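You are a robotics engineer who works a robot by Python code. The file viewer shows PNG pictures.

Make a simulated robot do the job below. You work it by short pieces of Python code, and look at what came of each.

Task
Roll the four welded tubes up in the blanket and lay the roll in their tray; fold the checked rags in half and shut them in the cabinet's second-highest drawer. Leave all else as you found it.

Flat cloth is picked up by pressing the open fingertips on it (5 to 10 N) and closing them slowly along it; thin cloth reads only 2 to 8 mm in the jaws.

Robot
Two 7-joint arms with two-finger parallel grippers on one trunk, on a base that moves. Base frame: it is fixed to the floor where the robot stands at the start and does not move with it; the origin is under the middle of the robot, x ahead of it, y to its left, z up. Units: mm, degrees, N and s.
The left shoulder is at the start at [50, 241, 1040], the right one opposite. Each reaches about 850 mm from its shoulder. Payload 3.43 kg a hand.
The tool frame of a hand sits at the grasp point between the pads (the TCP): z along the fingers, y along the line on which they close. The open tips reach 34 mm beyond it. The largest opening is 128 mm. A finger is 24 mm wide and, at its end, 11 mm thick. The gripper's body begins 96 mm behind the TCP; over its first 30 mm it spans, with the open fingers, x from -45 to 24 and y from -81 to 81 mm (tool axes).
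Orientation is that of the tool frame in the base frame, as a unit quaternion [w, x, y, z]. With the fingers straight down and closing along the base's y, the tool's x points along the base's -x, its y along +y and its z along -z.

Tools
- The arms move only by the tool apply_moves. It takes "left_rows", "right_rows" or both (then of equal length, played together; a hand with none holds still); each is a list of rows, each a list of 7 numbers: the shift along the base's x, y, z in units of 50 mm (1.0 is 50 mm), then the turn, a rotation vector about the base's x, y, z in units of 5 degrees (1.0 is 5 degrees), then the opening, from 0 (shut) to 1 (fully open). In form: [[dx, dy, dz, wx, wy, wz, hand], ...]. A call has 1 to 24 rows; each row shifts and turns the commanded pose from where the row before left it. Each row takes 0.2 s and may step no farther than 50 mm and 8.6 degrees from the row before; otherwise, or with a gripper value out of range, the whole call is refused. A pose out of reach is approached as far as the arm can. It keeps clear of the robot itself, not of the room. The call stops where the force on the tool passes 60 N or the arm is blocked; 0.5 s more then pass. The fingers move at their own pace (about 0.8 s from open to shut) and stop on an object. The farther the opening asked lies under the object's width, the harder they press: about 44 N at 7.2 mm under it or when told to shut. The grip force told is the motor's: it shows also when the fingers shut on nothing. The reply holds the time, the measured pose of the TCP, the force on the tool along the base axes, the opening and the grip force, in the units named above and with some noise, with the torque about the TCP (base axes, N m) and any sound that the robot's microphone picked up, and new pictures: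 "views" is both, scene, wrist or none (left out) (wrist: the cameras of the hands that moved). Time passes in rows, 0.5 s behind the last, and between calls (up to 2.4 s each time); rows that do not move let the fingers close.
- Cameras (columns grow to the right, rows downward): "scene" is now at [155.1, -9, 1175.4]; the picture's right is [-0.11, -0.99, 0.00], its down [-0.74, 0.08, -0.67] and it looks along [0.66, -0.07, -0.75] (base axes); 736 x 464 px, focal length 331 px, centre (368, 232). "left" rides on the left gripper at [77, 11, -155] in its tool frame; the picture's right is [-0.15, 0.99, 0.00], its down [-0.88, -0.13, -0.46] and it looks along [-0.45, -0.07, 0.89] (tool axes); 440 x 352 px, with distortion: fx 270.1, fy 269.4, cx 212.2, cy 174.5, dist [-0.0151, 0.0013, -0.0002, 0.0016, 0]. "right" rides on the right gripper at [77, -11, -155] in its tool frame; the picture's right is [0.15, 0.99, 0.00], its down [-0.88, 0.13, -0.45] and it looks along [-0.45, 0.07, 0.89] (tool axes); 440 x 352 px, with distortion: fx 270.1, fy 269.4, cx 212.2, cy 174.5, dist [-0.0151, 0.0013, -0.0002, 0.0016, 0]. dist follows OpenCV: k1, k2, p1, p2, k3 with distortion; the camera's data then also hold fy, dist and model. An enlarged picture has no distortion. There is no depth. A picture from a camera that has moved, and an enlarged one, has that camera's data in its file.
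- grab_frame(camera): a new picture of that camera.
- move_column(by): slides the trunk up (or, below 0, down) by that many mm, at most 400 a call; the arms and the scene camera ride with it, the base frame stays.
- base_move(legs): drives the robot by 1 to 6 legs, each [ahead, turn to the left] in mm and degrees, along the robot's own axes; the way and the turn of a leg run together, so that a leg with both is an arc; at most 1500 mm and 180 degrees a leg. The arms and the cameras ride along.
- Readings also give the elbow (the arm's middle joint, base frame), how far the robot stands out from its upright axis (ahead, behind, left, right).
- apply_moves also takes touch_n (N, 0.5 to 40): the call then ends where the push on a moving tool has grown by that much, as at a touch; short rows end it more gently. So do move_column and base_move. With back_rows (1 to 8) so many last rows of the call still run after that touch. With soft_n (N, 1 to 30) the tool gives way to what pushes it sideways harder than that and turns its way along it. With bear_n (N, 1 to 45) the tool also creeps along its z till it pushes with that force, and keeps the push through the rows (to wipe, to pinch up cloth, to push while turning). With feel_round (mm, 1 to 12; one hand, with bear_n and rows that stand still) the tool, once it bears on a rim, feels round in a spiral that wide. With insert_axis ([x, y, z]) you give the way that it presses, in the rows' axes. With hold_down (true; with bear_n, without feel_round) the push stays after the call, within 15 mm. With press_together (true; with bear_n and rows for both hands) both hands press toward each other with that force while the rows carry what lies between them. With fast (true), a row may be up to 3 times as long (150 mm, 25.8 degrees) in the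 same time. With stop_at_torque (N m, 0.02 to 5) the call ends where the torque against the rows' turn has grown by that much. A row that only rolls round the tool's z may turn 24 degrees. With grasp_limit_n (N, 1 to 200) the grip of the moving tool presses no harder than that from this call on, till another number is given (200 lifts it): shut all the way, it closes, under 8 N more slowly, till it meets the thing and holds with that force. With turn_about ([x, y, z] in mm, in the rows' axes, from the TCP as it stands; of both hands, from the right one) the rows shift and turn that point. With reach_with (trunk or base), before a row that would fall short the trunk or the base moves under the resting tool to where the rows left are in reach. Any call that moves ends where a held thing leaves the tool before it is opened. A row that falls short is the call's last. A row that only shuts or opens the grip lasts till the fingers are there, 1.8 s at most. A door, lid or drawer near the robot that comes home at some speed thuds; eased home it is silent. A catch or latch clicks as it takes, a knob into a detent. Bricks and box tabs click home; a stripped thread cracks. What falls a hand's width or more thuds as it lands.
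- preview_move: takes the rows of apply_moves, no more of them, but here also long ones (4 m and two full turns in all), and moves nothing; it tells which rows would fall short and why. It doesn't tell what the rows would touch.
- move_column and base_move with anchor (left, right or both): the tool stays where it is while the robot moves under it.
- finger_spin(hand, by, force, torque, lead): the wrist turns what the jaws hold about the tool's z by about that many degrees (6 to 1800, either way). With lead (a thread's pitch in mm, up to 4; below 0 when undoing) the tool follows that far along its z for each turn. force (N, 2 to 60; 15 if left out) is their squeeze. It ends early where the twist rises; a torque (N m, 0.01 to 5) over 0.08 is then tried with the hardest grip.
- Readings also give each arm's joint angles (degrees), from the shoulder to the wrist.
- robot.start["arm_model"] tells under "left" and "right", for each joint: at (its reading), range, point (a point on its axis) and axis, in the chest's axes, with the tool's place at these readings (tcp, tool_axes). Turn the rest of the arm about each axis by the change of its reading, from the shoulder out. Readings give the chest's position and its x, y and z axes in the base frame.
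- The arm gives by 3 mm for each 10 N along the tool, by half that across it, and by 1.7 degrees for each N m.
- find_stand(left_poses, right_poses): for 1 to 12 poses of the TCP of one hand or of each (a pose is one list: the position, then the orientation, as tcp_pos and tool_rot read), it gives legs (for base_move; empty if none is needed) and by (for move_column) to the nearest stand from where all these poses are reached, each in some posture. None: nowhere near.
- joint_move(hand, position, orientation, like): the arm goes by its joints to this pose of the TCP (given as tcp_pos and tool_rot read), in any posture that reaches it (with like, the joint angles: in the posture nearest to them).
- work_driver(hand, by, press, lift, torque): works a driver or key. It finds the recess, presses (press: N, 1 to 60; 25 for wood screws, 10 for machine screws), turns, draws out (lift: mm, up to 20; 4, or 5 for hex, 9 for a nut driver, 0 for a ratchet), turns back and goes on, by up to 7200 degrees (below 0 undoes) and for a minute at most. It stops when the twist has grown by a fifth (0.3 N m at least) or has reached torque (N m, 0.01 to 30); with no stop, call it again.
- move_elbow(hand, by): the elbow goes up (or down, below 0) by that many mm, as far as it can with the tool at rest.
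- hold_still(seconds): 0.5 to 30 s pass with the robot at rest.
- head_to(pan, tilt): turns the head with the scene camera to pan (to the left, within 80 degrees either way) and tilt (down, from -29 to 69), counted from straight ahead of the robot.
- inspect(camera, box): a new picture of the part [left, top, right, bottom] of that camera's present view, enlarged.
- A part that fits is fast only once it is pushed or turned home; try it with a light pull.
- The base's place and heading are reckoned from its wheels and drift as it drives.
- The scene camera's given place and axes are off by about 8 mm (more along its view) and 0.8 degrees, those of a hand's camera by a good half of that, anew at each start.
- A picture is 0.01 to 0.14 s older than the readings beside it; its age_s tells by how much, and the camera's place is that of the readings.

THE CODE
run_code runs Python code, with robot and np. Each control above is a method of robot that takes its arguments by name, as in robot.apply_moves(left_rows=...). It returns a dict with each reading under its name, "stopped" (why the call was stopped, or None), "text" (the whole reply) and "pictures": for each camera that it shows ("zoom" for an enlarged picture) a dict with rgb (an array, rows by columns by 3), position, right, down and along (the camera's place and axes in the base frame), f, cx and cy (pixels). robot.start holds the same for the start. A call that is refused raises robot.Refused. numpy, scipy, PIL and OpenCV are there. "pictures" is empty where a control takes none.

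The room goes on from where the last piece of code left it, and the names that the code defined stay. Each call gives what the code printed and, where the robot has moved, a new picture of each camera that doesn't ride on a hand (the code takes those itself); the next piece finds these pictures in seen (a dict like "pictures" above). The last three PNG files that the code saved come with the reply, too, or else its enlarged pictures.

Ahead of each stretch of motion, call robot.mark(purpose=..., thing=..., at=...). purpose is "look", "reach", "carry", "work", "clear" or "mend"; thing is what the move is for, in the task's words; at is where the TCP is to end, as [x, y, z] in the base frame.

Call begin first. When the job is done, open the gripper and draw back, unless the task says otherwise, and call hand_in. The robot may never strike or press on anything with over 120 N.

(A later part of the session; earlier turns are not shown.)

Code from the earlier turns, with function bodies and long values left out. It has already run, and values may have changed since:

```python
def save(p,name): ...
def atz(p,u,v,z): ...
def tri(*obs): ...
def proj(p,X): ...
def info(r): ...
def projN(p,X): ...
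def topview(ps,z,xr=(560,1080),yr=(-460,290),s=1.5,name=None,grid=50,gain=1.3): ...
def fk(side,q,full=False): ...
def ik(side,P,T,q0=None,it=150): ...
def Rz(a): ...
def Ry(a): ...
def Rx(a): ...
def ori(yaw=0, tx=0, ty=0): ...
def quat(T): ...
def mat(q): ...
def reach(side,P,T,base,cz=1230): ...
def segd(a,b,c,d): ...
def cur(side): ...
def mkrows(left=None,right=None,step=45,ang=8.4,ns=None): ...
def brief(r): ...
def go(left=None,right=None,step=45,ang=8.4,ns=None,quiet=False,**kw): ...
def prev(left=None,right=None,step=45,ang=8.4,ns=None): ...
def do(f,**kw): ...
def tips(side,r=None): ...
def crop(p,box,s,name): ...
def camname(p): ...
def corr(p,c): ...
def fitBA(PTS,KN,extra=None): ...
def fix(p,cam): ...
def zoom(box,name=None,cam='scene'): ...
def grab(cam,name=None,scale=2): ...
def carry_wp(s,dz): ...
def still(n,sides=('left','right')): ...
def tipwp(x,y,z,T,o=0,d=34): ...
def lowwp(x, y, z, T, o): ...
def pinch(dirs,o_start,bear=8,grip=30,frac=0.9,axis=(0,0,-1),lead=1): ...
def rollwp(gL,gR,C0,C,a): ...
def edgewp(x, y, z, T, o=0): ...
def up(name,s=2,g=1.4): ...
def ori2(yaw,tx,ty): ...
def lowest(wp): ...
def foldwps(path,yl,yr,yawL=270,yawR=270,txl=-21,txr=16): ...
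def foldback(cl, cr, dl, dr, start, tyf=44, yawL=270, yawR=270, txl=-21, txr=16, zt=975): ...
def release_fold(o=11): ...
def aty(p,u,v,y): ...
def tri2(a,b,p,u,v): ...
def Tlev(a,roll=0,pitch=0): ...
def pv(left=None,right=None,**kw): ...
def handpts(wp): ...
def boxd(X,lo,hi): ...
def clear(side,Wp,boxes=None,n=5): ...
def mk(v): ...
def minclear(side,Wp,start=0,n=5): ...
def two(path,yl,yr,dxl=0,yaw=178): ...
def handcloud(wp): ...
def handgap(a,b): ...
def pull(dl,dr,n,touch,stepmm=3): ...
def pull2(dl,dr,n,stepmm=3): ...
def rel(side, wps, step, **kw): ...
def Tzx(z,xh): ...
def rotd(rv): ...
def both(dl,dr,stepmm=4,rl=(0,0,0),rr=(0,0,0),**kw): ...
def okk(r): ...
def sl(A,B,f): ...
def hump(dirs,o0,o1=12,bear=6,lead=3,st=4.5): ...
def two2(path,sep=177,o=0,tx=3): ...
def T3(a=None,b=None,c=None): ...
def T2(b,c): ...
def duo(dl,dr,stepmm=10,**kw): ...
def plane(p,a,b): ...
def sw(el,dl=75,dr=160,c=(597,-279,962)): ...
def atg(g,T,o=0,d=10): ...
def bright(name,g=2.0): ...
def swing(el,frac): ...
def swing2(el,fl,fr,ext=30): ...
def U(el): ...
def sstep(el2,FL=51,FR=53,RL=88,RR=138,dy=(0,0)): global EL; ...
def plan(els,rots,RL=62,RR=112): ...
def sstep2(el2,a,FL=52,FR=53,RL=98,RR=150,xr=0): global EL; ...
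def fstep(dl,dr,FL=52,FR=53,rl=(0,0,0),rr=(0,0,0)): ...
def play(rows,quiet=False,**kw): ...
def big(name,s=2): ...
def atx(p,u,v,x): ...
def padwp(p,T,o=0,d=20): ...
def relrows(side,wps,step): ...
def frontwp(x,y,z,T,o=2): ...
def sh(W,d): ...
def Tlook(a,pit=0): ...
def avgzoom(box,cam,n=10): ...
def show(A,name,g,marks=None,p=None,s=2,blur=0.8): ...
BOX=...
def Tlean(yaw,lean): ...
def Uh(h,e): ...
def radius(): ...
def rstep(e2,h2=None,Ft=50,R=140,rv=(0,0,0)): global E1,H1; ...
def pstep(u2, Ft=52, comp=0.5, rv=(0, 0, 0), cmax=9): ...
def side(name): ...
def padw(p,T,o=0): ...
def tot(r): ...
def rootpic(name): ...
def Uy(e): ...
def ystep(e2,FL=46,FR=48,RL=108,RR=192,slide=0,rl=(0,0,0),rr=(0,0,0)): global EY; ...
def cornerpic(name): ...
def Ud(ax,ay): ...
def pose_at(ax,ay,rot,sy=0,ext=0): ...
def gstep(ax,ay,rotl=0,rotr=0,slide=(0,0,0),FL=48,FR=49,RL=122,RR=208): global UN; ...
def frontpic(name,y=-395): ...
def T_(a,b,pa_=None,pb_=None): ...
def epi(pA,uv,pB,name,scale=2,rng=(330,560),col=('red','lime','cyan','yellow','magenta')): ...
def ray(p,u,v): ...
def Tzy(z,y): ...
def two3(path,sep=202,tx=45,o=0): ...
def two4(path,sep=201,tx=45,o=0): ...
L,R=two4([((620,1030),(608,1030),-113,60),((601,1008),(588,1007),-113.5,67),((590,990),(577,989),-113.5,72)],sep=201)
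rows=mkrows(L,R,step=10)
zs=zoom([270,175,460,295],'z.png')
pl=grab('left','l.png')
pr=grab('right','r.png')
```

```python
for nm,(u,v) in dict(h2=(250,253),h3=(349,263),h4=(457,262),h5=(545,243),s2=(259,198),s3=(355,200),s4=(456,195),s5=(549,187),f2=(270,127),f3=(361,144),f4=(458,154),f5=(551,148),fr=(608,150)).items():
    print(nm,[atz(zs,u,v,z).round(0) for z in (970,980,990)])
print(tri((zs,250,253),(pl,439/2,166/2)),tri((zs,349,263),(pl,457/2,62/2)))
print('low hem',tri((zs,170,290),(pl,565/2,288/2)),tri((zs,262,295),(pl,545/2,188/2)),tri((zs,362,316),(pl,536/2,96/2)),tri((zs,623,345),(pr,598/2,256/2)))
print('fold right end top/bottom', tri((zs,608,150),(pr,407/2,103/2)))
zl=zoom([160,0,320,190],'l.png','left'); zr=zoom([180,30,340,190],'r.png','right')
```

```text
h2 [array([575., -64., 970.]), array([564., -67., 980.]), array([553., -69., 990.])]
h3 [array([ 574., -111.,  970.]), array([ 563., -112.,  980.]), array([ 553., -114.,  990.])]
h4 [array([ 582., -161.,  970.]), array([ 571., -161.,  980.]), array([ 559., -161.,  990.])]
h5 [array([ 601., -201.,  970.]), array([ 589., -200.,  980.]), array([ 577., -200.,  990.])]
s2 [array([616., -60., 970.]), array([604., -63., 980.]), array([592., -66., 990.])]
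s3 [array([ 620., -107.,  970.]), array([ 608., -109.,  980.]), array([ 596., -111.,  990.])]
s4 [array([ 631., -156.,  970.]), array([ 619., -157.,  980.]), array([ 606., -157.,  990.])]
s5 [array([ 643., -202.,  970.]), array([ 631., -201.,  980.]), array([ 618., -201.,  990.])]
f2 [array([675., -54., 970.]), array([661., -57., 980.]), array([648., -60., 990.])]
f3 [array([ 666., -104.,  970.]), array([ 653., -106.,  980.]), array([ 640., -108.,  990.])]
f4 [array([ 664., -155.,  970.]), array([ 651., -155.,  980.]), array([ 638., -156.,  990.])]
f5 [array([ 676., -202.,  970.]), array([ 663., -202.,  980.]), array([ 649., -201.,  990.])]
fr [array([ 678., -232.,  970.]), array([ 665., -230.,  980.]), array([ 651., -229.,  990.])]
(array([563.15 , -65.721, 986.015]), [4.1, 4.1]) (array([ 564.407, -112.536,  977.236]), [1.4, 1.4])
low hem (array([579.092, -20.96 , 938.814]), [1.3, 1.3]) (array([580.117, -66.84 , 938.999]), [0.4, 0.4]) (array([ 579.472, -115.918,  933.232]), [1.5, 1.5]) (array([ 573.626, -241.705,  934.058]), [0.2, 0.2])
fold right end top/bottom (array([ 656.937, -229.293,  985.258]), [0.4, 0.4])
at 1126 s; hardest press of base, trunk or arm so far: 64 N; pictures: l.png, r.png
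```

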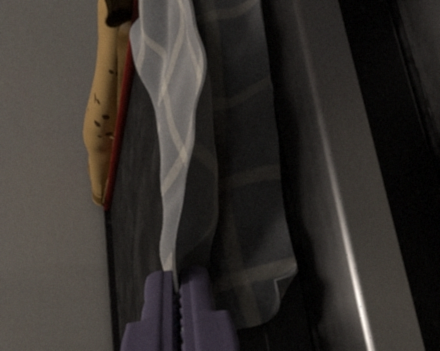

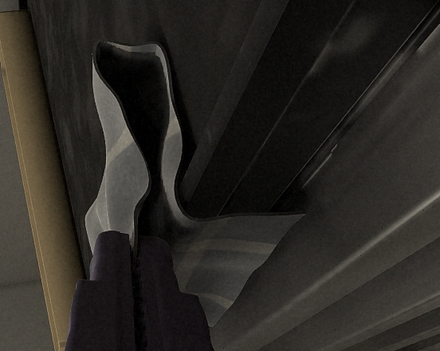

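```python
for (xl,xr,z,ty) in [(730,730,1070,55),(745,745,1060,60),(760,760,1050,65),(775,775,1040,70),(750,750,1080,65)]:
    L,R=two4([((640,1045),(635,1045),-115,62),((xl,z),(xr,z),-115,ty)],sep=201)
    rows=mkrows(L,R,step=20)
    print(xl,z,ty,robot.preview_move(left_rows=rows['left'],right_rows=rows['right'])['text'][:200])
    clear('left',L[1:],n=1); clear('right',R[1:],n=1)
print(BOX)
```

```text
730 1070 55 every row is in reach
[ 730.  -14. 1070.] {'bin': (109, 43)}
[ 730. -216. 1070.] {'roll': (79, 36)}
745 1060 60 every row is in reach
[ 745.  -14. 1060.] {'cab': (76, 50), 'bin': (93, 29)}
[ 745. -216. 1060.] {'cab': (76, 57), 'tray': (99, 54), 'roll': (67, 15)}
760 1050 65 every row is in reach
[ 760.  -14. 1050.] {'cab': (66, 32), 'bin': (79, 9)}
[ 760. -216. 1050.] {'cab': (66, 38), 'tray': (85, 35), 'roll': (54, 0)}
775 1040 70 left hand would fall short: row 12 (row 12: the arm is stretched; short by 16.0 mm and 1.0 degrees; no clear posture reaches the last pose from here; it does with the base 100.0 mm ahead and 0.0 to th
[ 775.  -14. 1040.] {'cab': (56, 14), 'bin': (66, 3)}
[ 775. -216. 1040.] {'cab': (56, 20), 'tray': (72, 17), 'roll': (36, 0)}
750 1080 65 every row is in reach
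[ 750.  -14. 1080.] {'bin': (105, 38)}
[ 750. -216. 1080.] {'roll': (80, 26)}
{'cab': ([585, -425, 0], [1050, 252, 970]), 'h': ([551, -372, 500], [600, 214, 930]), 'tray': ([617, -412, 960], [1030, -316, 973]), 'roll': ([630, -402, 960], [1025, -322, 1012]), 'bin': ([636, 133, 960], [1032, 240, 1002]), 'sideh': ([590, -490, 880], [1000, -420, 950])}
at 1126 s; hardest press of base, trunk or arm so far: 64 N; pictures: scene
```

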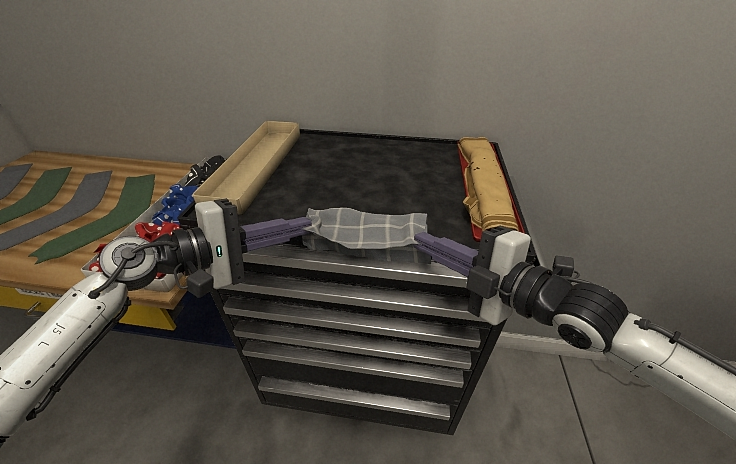

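```python
L,R=two4([((612,1025),(602,1025),-114,66),((655,1058),(648,1058),-115,58),((705,1076),(700,1076),-116,53),((728,1078),(726,1078),-116,54)],sep=201)
clear('left',L); clear('right',R)
rows=mkrows(L,R,step=[22,22,22,12])
t=robot.preview_move(left_rows=rows['left'],right_rows=rows['right'])['text']; print(t)
if 'every row' in t:
    robot.mark(purpose='mend',thing='grey checked rag',at=[708,-116,1092])
    r=play(rows)
    zs=zoom([270,130,460,280],'z.png')
    pl=grab('left','l.png'); pr=grab('right','r.png')
```

```text
[ 612.  -14. 1025.] {'cab': (13, 34), 'h': (52, 42)}
[ 655.  -15. 1058.] {'cab': (48, 51), 'h': (90, 58), 'bin': (107, 54)}
[ 705.  -16. 1076.] {'cab': (78, 58), 'bin': (109, 58)}
[ 728.  -16. 1078.] {'bin': (117, 52)}
[ 602. -214. 1025.] {'cab': (12, 48), 'h': (52, 58)}
[ 648. -215. 1058.] {'cab': (48, 51), 'roll': (75, 50)}
[ 700. -216. 1076.] {'roll': (75, 47)}
[ 726. -216. 1078.] {'roll': (86, 46)}
every row is in reach
t=1129.0 stop=None
 L P=[708.9, 8.4, 1092.7] z=[ 0.57 -0.71 -0.42] x=[-0.57 -0.71  0.41] F=[-2.4, 1.0, 1.4] open=1.9 grip=43.8 q=[71, 18, -33, 34, -87, 62, -125]
 R P=[705.9, -240.4, 1092.1] z=[ 0.57  0.7  -0.42] x=[ 0.57 -0.71 -0.41] F=[-1.8, 1.2, -0.1] open=1.9 grip=43.7 q=[72, 26, -61, 58, 97, -39, -97]
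 base [-40.4, -190.8, 3.2] chest z 1230
 >> left joints allow a turn about the tool's z of: [40.0, -290.0]
 >> right joints allow a turn about the tool's z of: [300.0, -70.0]
 >> hardest press of base, trunk or arm so far: 64 N
 >> stops so far: 7, the hardest at 62 N
at 1129 s; hardest press of base, trunk or arm so far: 64 N; pictures: scene, z.png, l.png, r.png
```

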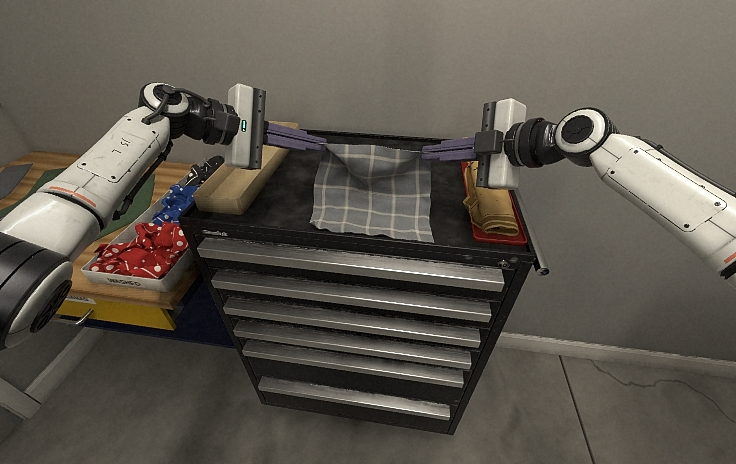

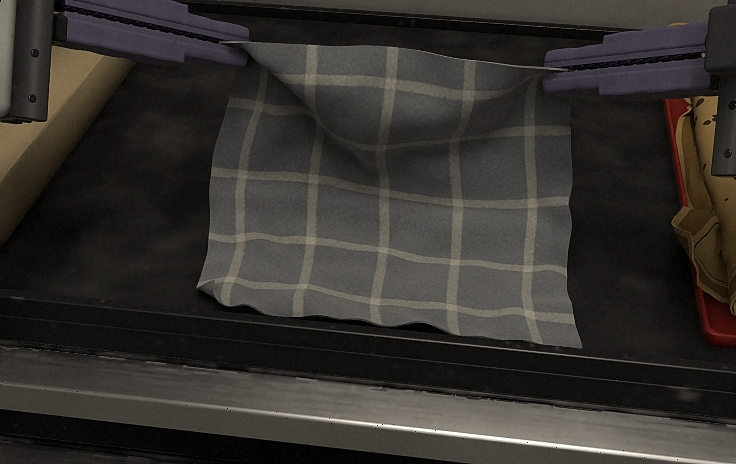

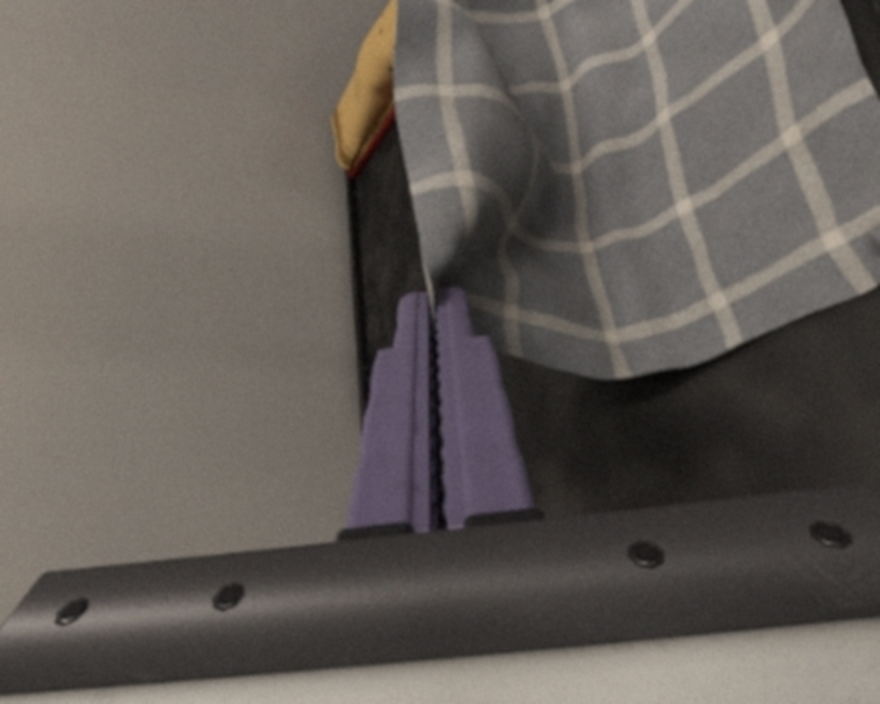

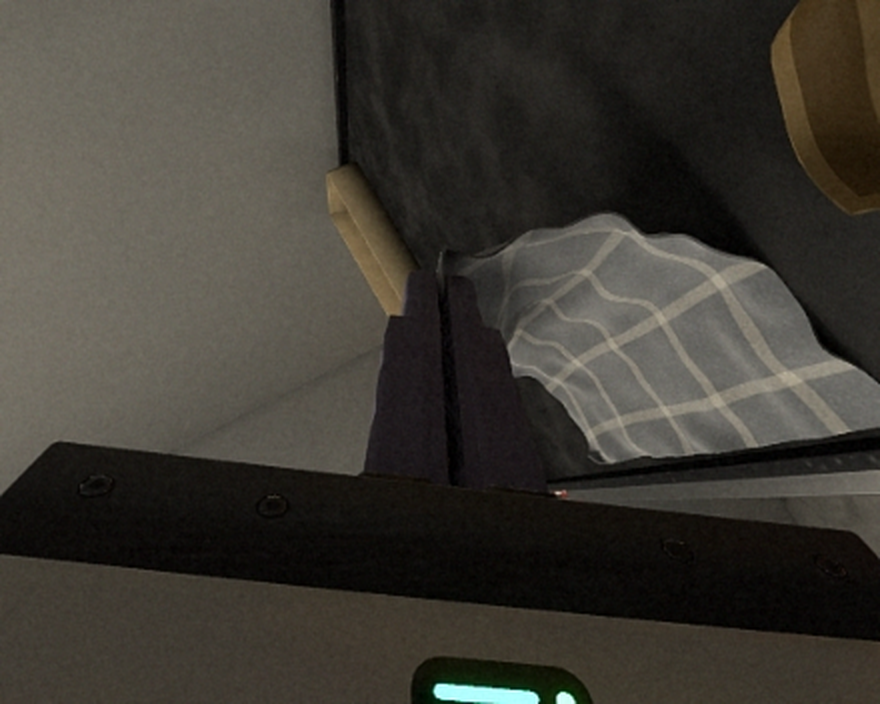

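```python
for nm,a,b in [('L1',(228,281),(835,240)),('L2',(238,238),(719,300)),('L3',(240,174),(613,335)),('L4',(258,106),(511,315)),
               ('M1',(302,287),(791,134)),('M2',(310,241),(684,206)),('M3',(314,179),(586,246)),('M4',(318,126),(512,235)),
               ('C1',(375,300),(768,38)),('C2',(383,251),(663,116)),('C3',(383,190),(577,168))]:
    X,e=tri((zs,*a),(pl,b[0]/2,b[1]/2)); print(nm,X.round(0),e)
for nm,a,b in [('R1',(528,314),(789,378)),('R2',(527,267),(719,279)),('R3',(530,201),(621,233)),('Q1',(451,306),(719,397)),('Q2',(454,262),(660,311)),('Q3',(457,200),(590,272))]:
    X,e=tri((zs,*a),(pr,b[0]/2,b[1]/2)); print(nm,X.round(0),e)
for u,v in [(198,288),(222,306),(298,317),(378,325),(455,333),(541,345),(582,348)]: print(atz(zs,u,v,965).round(0))
for u,v in [(100,300),(300,323),(600,355)]: print('rim',atz(zs,u,v,970).round(0))
bright('z.png',0.6) if False else None
```

```text
L1 [638. -21. 962.] [0.6, 0.6]
L2 [684. -17. 963.] [0.7, 0.7]
L3 [720. -13. 990.] [0.5, 0.5]
L4 [ 736.  -24. 1034.] [0.3, 0.3]
M1 [638. -69. 962.] [0.5, 0.5]
M2 [686. -66. 963.] [0.5, 0.5]
M3 [726. -63. 986.] [0.4, 0.4]
M4 [ 734.  -66. 1025.] [1.7, 1.7]
C1 [ 634. -116.  959.] [0.1, 0.1]
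C2 [ 684. -116.  962.] [0.6, 0.6]
C3 [ 726. -110.  981.] [0.5, 0.5]
R1 [ 630. -212.  962.] [0.5, 0.5]
R2 [ 680. -211.  961.] [0.1, 0.1]
R3 [ 718. -210.  987.] [0.0, 0.0]
Q1 [ 632. -165.  961.] [0.4, 0.4]
Q2 [ 683. -163.  958.] [0.6, 0.6]
Q3 [ 719. -162.  981.] [1.5, 1.5]
[624.  -5. 965.]
[609. -24. 965.]
[605. -73. 965.]
[ 604. -122.  965.]
[ 603. -169.  965.]
[ 599. -220.  965.]
[ 599. -244.  965.]
rim [599.  49. 970.]
rim [594. -76. 970.]
rim [ 589. -253.  970.]
at 1129 s; hardest press of base, trunk or arm so far: 64 N; pictures: none, as the robot has not moved
```

```python
L,R=two4([((690,1135),(686,1135),-115,42),((630,1188),(625,1188),-114,30),((568,1203),(563,1203),-113,22)],sep=201)
rows=mkrows(L,R,step=[26,26,18])
t=robot.preview_move(left_rows=rows['left'],right_rows=rows['right'])['text']; print(t)
if 'every row' in t:
    robot.mark(purpose='mend',thing='grey checked rag',at=[556,-113,1225])
    r=play(rows)
    print(r['left_elbow'],r['right_elbow'])
    zs=zoom([240,0,500,290],'z.png')
    pl=grab('left','l.png'); pr=grab('right','r.png')
```

```text
every row is in reach
t=1132.4 stop=None
 L P=[559.1, 11.4, 1225.2] z=[ 0.27 -0.71 -0.65] x=[-0.27 -0.7   0.66] F=[-1.1, 3.0, 0.5] open=1.9 grip=43.9 q=[81, 32, -37, 64, -84, 93, -70]
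 R P=[554.7, -237.2, 1225.8] z=[ 0.27  0.71 -0.66] x=[ 0.26 -0.71 -0.66] F=[-1.8, -0.5, -0.4] open=1.9 grip=43.9 q=[92, 36, -65, 79, 105, -70, -51]
 base [-40.4, -190.9, 3.2] chest z 1230
 >> left joints allow a turn about the tool's z of: [100.0, -240.0]
 >> right joints allow a turn about the tool's z of: [230.0, -120.0]
 >> hardest press of base, trunk or arm so far: 64 N
 >> stops so far: 7, the hardest at 62 N
[255.0, 222.0, 1205.0] [289.0, -585.0, 1251.0]
at 1134 s; hardest press of base, trunk or arm so far: 64 N; pictures: scene, z.png, l.png, r.png
```

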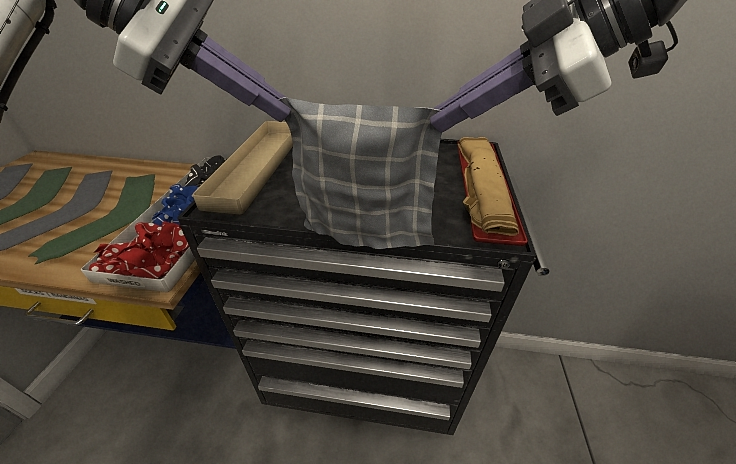

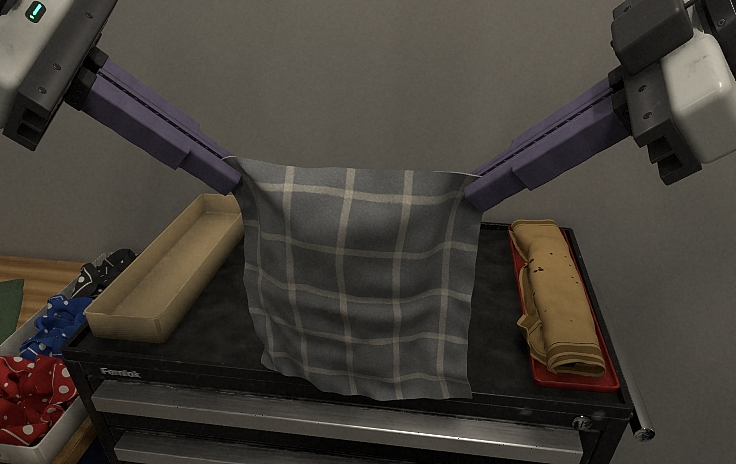

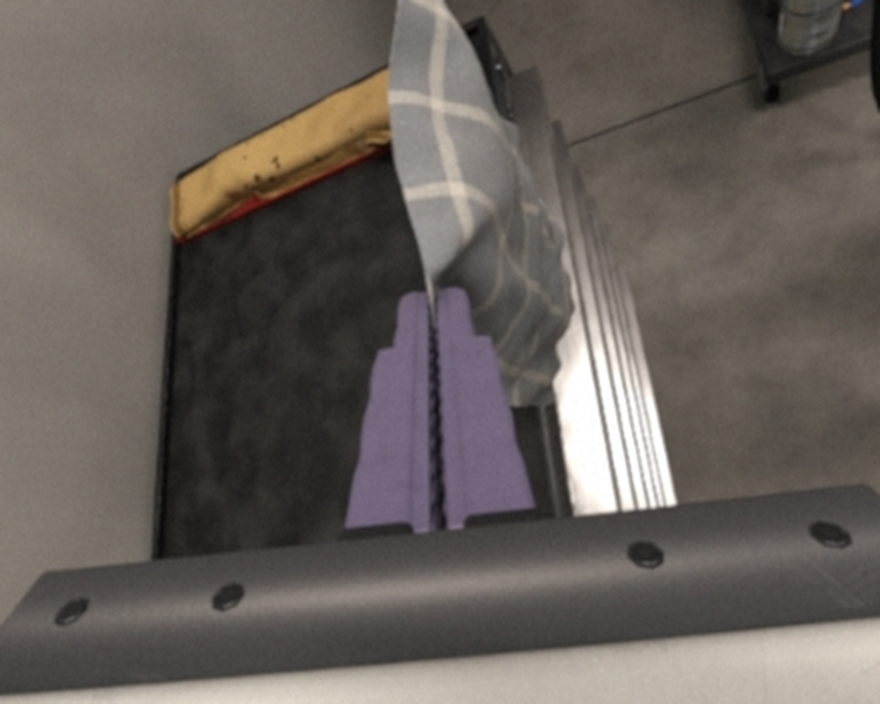

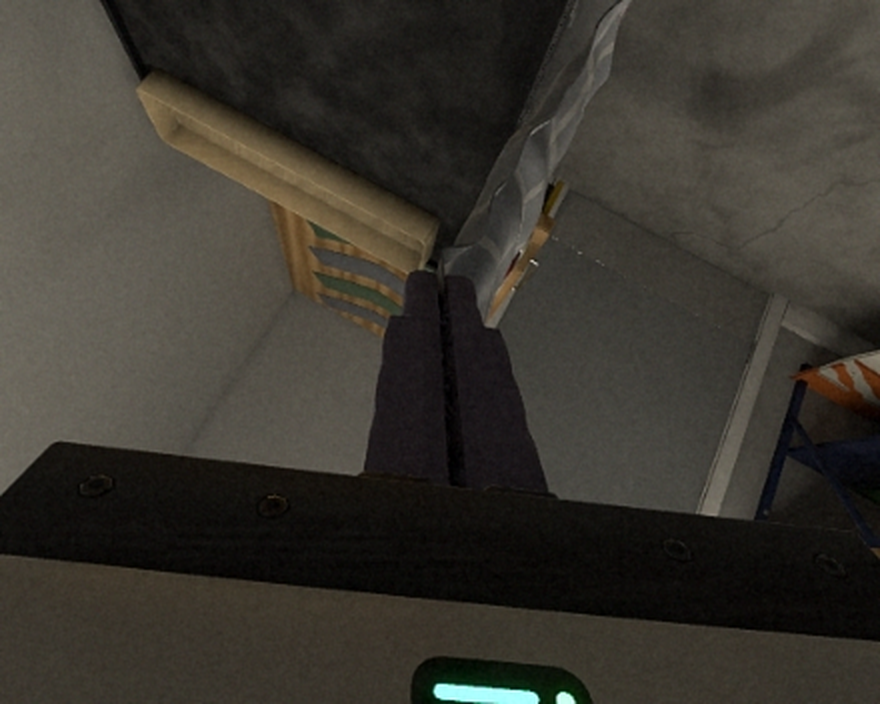

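```python
for u,v in [(262,365),(275,375),(307,385),(352,395),(397,398),(439,399),(472,398)]: print(atz(zs,u,v,984).round(0))
print(tri((zs,275,375),(pl,557/2,372/2)),tri((zs,262,362),(pl,553/2,403/2)))
```

```text
[586.  -5. 984.]
[571. -24. 984.]
[559. -63. 984.]
[ 549. -114.  984.]
[ 551. -162.  984.]
[ 555. -207.  984.]
[ 561. -242.  984.]
(array([570.951, -30.387, 988.7  ]), [6.3, 6.3]) (array([579.138, -10.495, 995.564]), [2.1, 2.1])
at 1134 s; hardest press of base, trunk or arm so far: 64 N; pictures: none, as the robot has not moved
```

```python
L,R=two4([((578,1174),(573,1176),-113,23),((610,1166),(605,1168),-113,25),((645,1140),(640,1142),-113,29)],sep=201)
rows=mkrows(L,R,step=[16,12,12])
t=robot.preview_move(left_rows=rows['left'],right_rows=rows['right'])['text']; print(t)
if 'every row' in t:
    robot.mark(purpose='work',thing='grey checked rag',at=[560,-113,997])
    r=play(rows)
    zs=zoom([260,90,470,280],'z.png')
    pl=grab('left','l.png'); pr=grab('right','r.png')
```

```text
every row is in reach
t=1137.4 stop=None
 L P=[633.8, 10.9, 1160.4] z=[ 0.34 -0.71 -0.62] x=[-0.34 -0.71  0.62] F=[-1.6, 1.0, 2.0] open=1.9 grip=44.3 q=[80, 24, -39, 46, -88, 83, -90]
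 R P=[629.2, -237.9, 1162.2] z=[ 0.34  0.71 -0.62] x=[ 0.34 -0.71 -0.62] F=[-0.3, 0.9, -0.6] open=1.9 grip=44.5 q=[85, 30, -65, 65, 101, -63, -68]
 base [-40.4, -190.9, 3.2] chest z 1230
 >> left joints allow a turn about the tool's z of: [80.0, -260.0]
 >> right joints allow a turn about the tool's z of: [260.0, -100.0]
 >> hardest press of base, trunk or arm so far: 64 N
 >> stops so far: 7, the hardest at 62 N
at 1138 s; hardest press of base, trunk or arm so far: 64 N; pictures: scene, z.png, l.png, r.png
```

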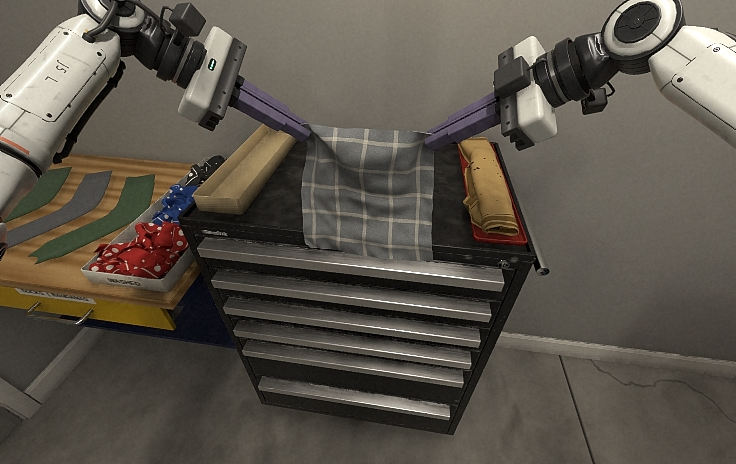

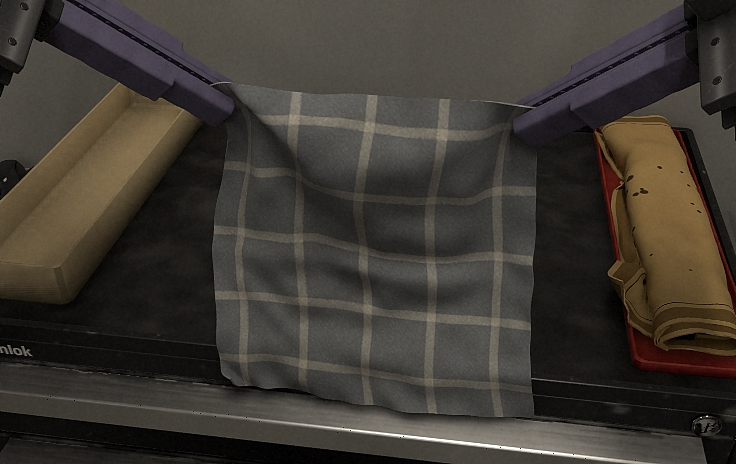

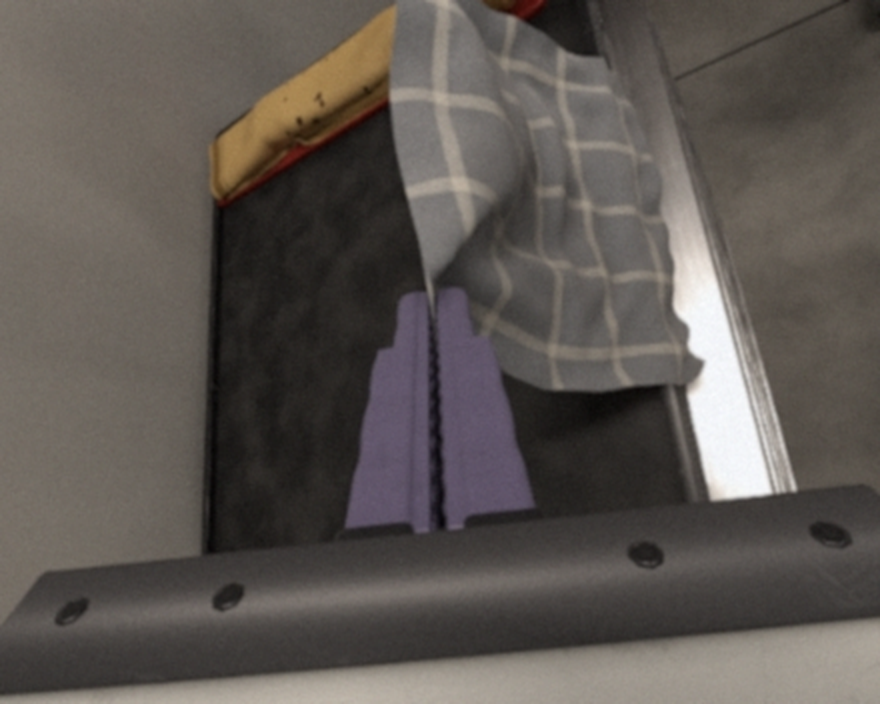

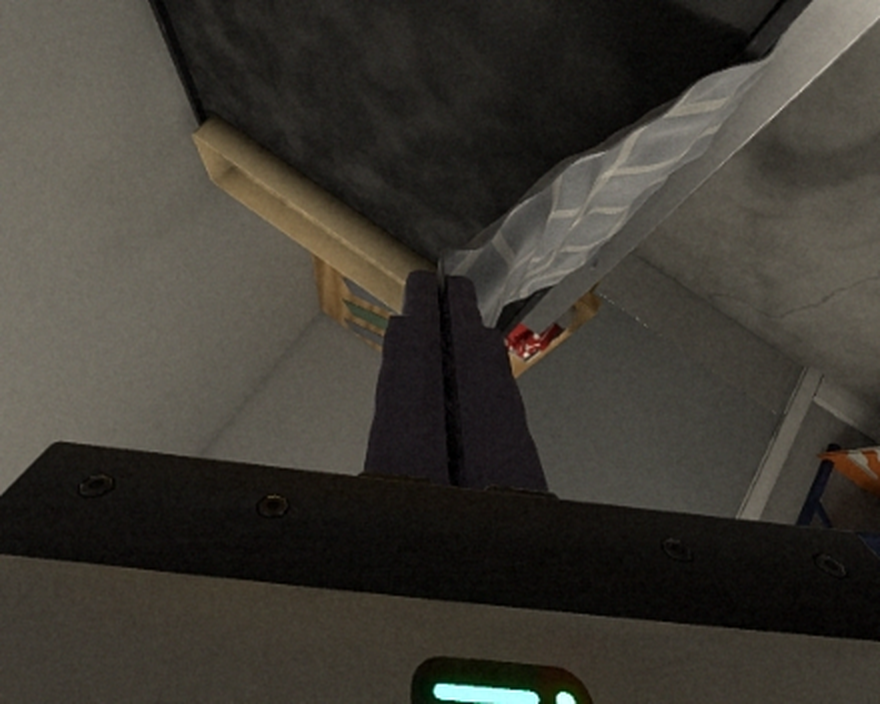

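```python
L,R=two4([((672,1141),(670,1143),-113,35)],sep=201)
rows=mkrows(L,R,step=8)
t=robot.preview_move(left_rows=rows['left'],right_rows=rows['right'])['text']; print(t)
if 'every row' in t:
    r=play(rows)
    zs=zoom([260,90,470,280],'z.png')
    pl=grab('left','l.png'); pr=grab('right','r.png')
```

```text
every row is in reach
t=1139.0 stop=None
 L P=[657.6, 11.8, 1161.9] z=[ 0.41 -0.71 -0.58] x=[-0.4  -0.71  0.58] F=[-2.9, 2.1, 0.3] open=1.9 grip=43.9 q=[81, 22, -39, 41, -89, 79, -97]
 R P=[656.1, -238.1, 1163.3] z=[ 0.41  0.71 -0.58] x=[ 0.4  -0.71 -0.58] F=[-2.2, 0.7, 0.8] open=1.9 grip=44.6 q=[85, 28, -65, 61, 101, -58, -75]
 base [-40.4, -190.9, 3.2] chest z 1230
 >> left joints allow a turn about the tool's z of: [70.0, -270.0]
 >> right joints allow a turn about the tool's z of: [250.0, -90.0]
 >> hardest press of base, trunk or arm so far: 64 N
 >> stops so far: 7, the hardest at 62 N
at 1139 s; hardest press of base, trunk or arm so far: 64 N; pictures: scene, z.png, l.png, r.png
```

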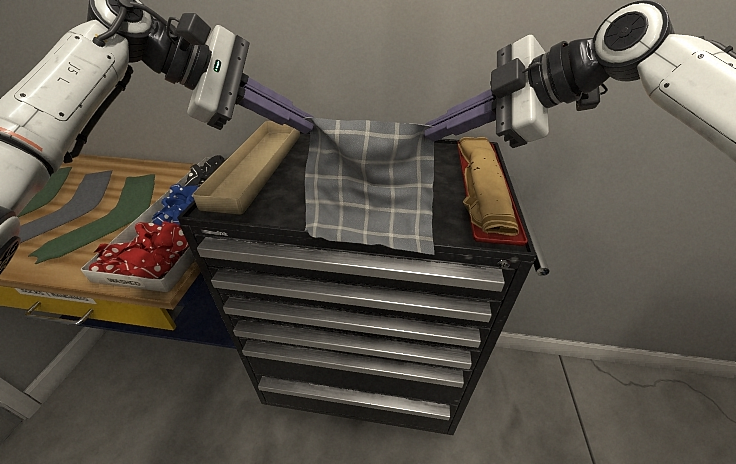

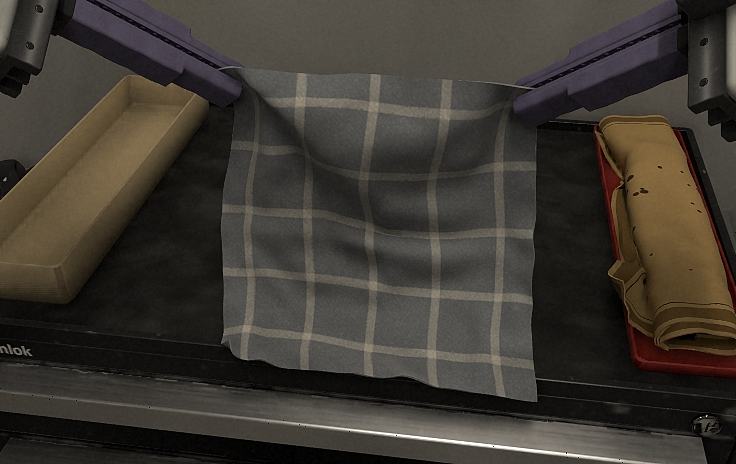

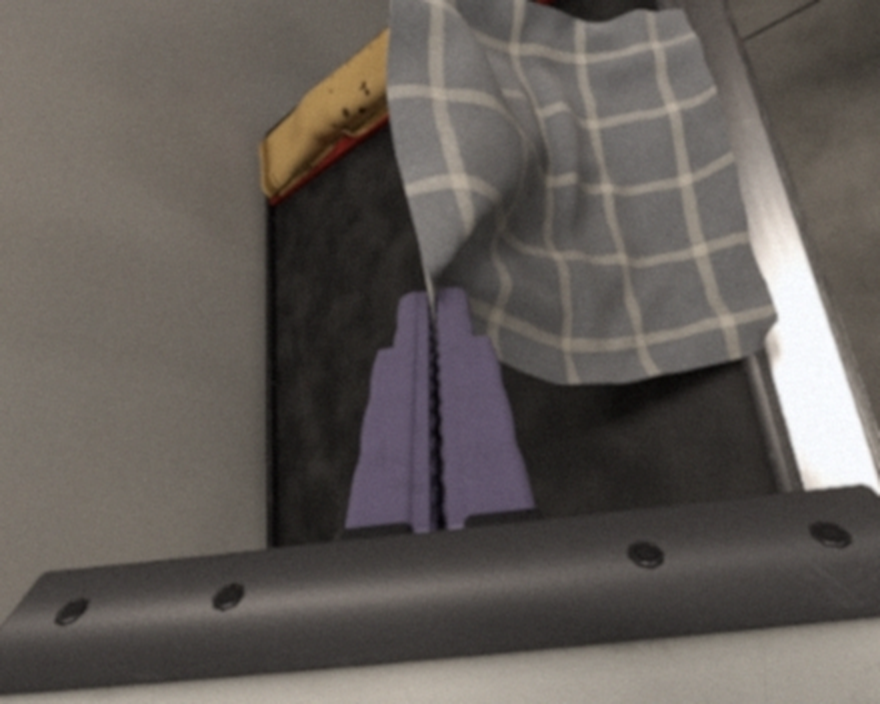

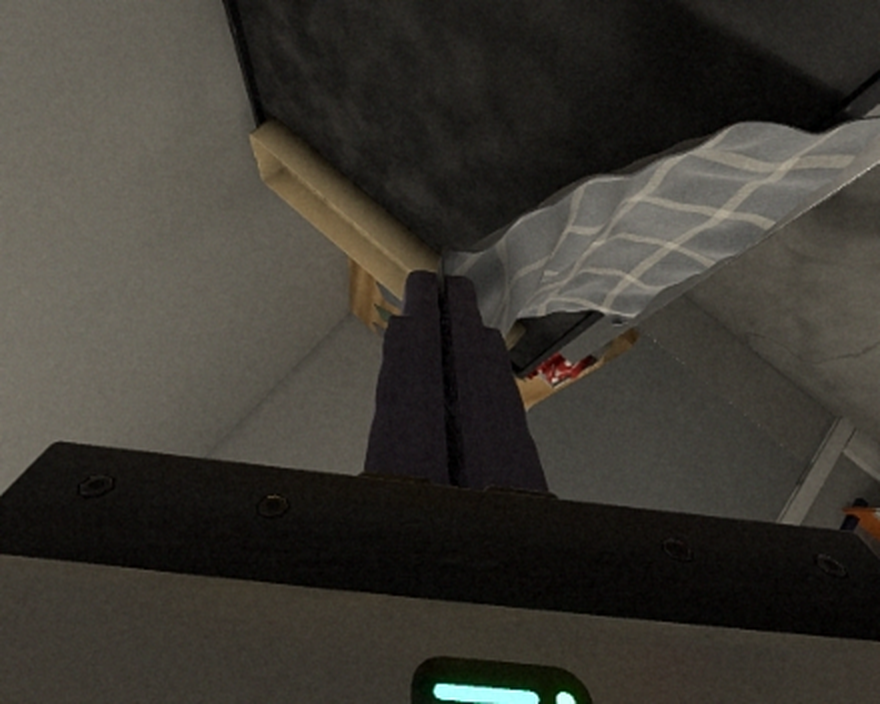

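```python
for nm,a,b in [('h1',(244,360),(775,313)),('h2',(304,370),(748,239)),('h3',(368,376),(733,158)),('h4',(432,387),(716,90)),('h5',(498,397),(696,37)),('hc',(536,401),(684,10)),
   ('s1',(247,329),(730,320)),('s2',(306,334),(699,252)),('s3',(370,346),(686,180)),('s4',(431,354),(672,108)),('s5',(495,360),(658,44)),
   ('t1',(250,274),(641,342)),('t3',(373,286),(607,188)),('t5',(497,297),(583,56)),('u1',(248,211),(566,345))]:
    X,e=tri((zs,*a),(pl,b[0]/2,b[1]/2)); print(nm,X.round(0),e)
```

```text
h1 [581. -23. 966.] [1.0, 1.0]
h2 [582. -70. 961.] [0.2, 0.2]
h3 [ 576. -119.  966.] [0.5, 0.5]
h4 [ 573. -167.  965.] [0.1, 0.1]
h5 [ 574. -215.  959.] [0.4, 0.4]
hc [ 576. -243.  956.] [1.0, 1.0]
s1 [601. -22. 981.] [0.9, 0.9]
s2 [606. -67. 976.] [0.7, 0.7]
s3 [ 603. -116.  972.] [1.5, 1.5]
s4 [ 597. -164.  975.] [0.3, 0.3]
s5 [ 594. -211.  977.] [0.5, 0.5]
t1 [ 641.  -18. 1004.] [0.1, 0.1]
t3 [ 639. -115. 1003.] [0.1, 0.1]
t5 [ 632. -209. 1007.] [0.4, 0.4]
u1 [ 665.  -15. 1046.] [0.5, 0.5]
at 1139 s; hardest press of base, trunk or arm so far: 64 N; pictures: none, as the robot has not moved
```

```python
L,R=two4([((684,1108),(680,1108),-115,36),((686,1078),(681,1078),-116,38)],sep=201)
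rows=mkrows(L,R,step=12)
t=robot.preview_move(left_rows=rows['left'],right_rows=rows['right'])['text']; print(t)
if 'every row' in t:
    r=play(rows)
    zs=zoom([270,130,460,280],'z.png')
    pl=grab('left','l.png'); pr=grab('right','r.png')
```

```text
every row is in reach
t=1141.1 stop=None
 L P=[671.5, 9.3, 1096.4] z=[ 0.44 -0.71 -0.55] x=[-0.44 -0.7   0.56] F=[-0.4, 2.9, 2.0] open=1.9 grip=44.4 q=[74, 22, -38, 39, -88, 72, -106]
 R P=[665.7, -239.9, 1097.1] z=[ 0.44  0.7  -0.56] x=[ 0.44 -0.71 -0.55] F=[-1.1, -1.3, -1.1] open=1.9 grip=44.2 q=[77, 29, -65, 63, 98, -51, -81]
 base [-40.4, -190.8, 3.2] chest z 1230
 >> left joints allow a turn about the tool's z of: [60.0, -270.0]
 >> right joints allow a turn about the tool's z of: [260.0, -90.0]
 >> hardest press of base, trunk or arm so far: 64 N
 >> stops so far: 7, the hardest at 62 N
at 1141 s; hardest press of base, trunk or arm so far: 64 N; pictures: scene, z.png, l.png, r.png
```

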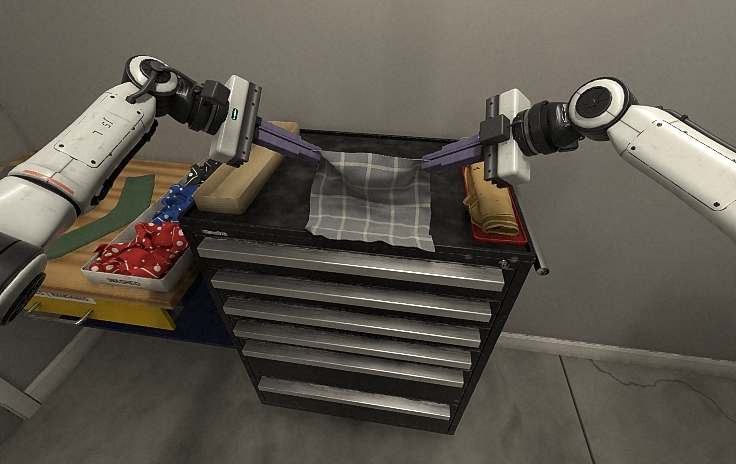

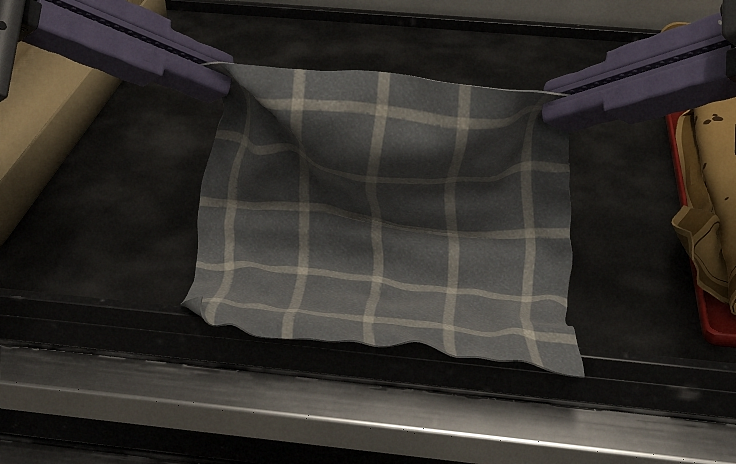

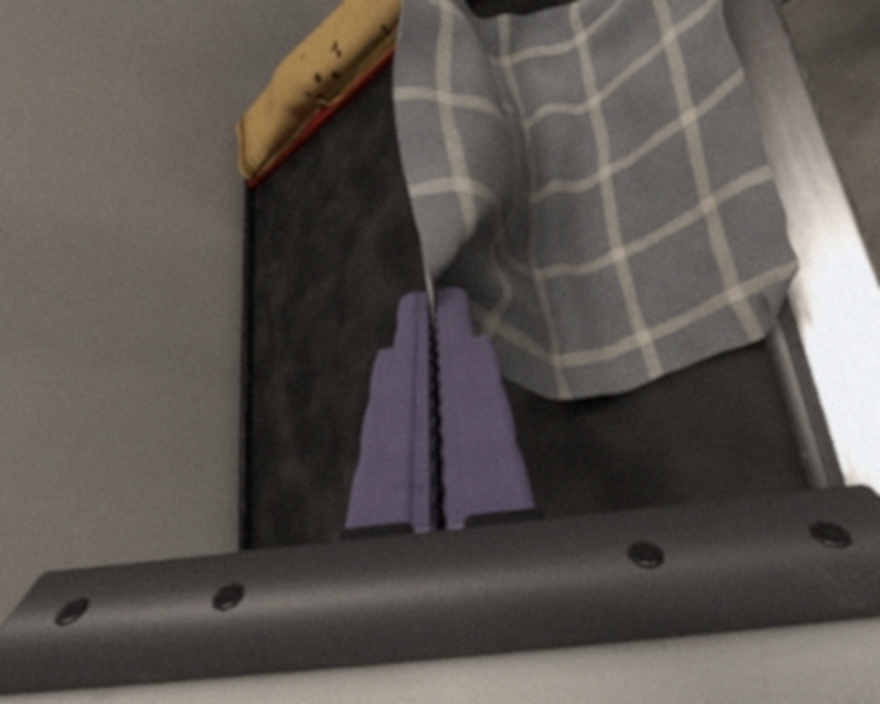

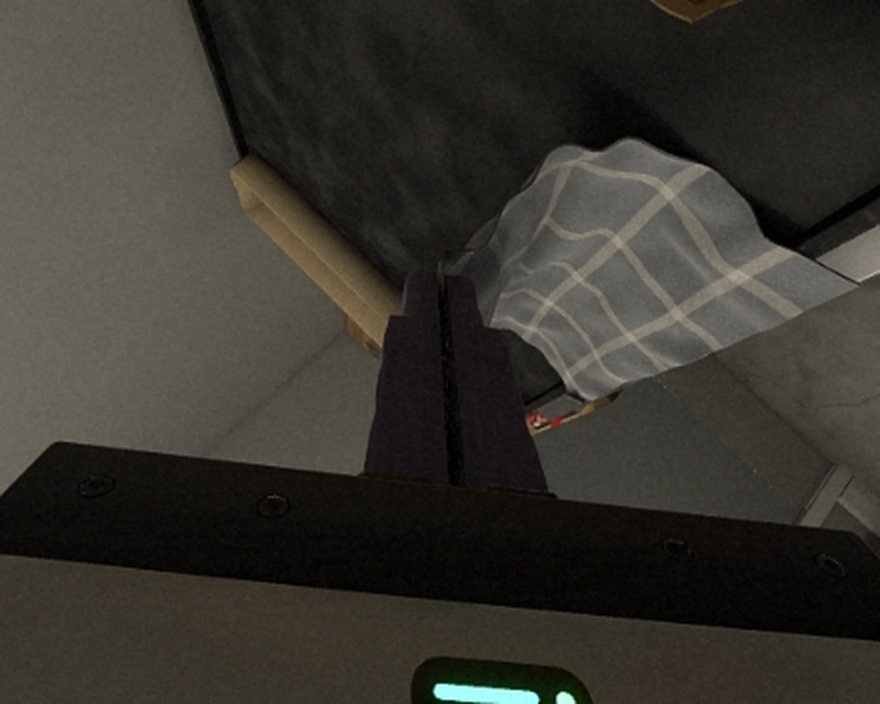

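```python
L,R=two4([((674,1058),(669,1058),-117,43),((648,1044),(642,1044),-117,53),((624,1022),(617,1022),-117.5,62),((606,998),(598,998),-117.5,69)],sep=201)
clear('left',L); clear('right',R)
rows=mkrows(L,R,step=13)
t=robot.preview_move(left_rows=rows['left'],right_rows=rows['right'])['text']; print(t)
if 'every row' in t:
    r=play(rows)
    zs=zoom([275,165,455,280],'z.png')
    pl=grab('left','l.png'); pr=grab('right','r.png')
```

```text
[ 674.  -17. 1058.] {}
[ 648.  -17. 1044.] {'cab': (60, 57), 'bin': (108, 51)}
[ 624.  -17. 1022.] {'cab': (38, 46), 'h': (81, 52), 'bin': (107, 50)}
[606. -17. 998.] {'cab': (15, 25), 'h': (55, 33), 'bin': (110, 57)}
[ 669. -217. 1058.] {'roll': (78, 52)}
[ 642. -217. 1044.] {'roll': (71, 48)}
[ 617. -218. 1022.] {'cab': (38, 42), 'roll': (70, 52)}
[ 598. -218.  998.] {'cab': (15, 36), 'h': (55, 55), 'sideh': (140, 51)}
every row is in reach
t=1143.9 stop=None
 L P=[584.0, 7.2, 1006.7] z=[ 0.66 -0.7  -0.26] x=[-0.65 -0.71  0.26] F=[0.6, 2.4, 2.1] open=1.9 grip=44.0 q=[31, 35, -25, 84, -85, 41, -126]
 R P=[576.5, -242.4, 1006.3] z=[ 0.66  0.71 -0.25] x=[ 0.66 -0.7  -0.26] F=[-1.9, 0.4, 0.3] open=1.9 grip=44.3 q=[48, 45, -63, 97, 52, -13, -65]
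 base [-40.4, -190.9, 3.2] chest z 1231
 >> left joints allow a turn about the tool's z of: [40.0, -360.0]
 >> right joints allow a turn about the tool's z of: [300.0, -260.0]
 >> hardest press of base, trunk or arm so far: 64 N
 >> stops so far: 7, the hardest at 62 N
at 1144 s; hardest press of base, trunk or arm so far: 64 N; pictures: scene, z.png, l.png, r.png
```

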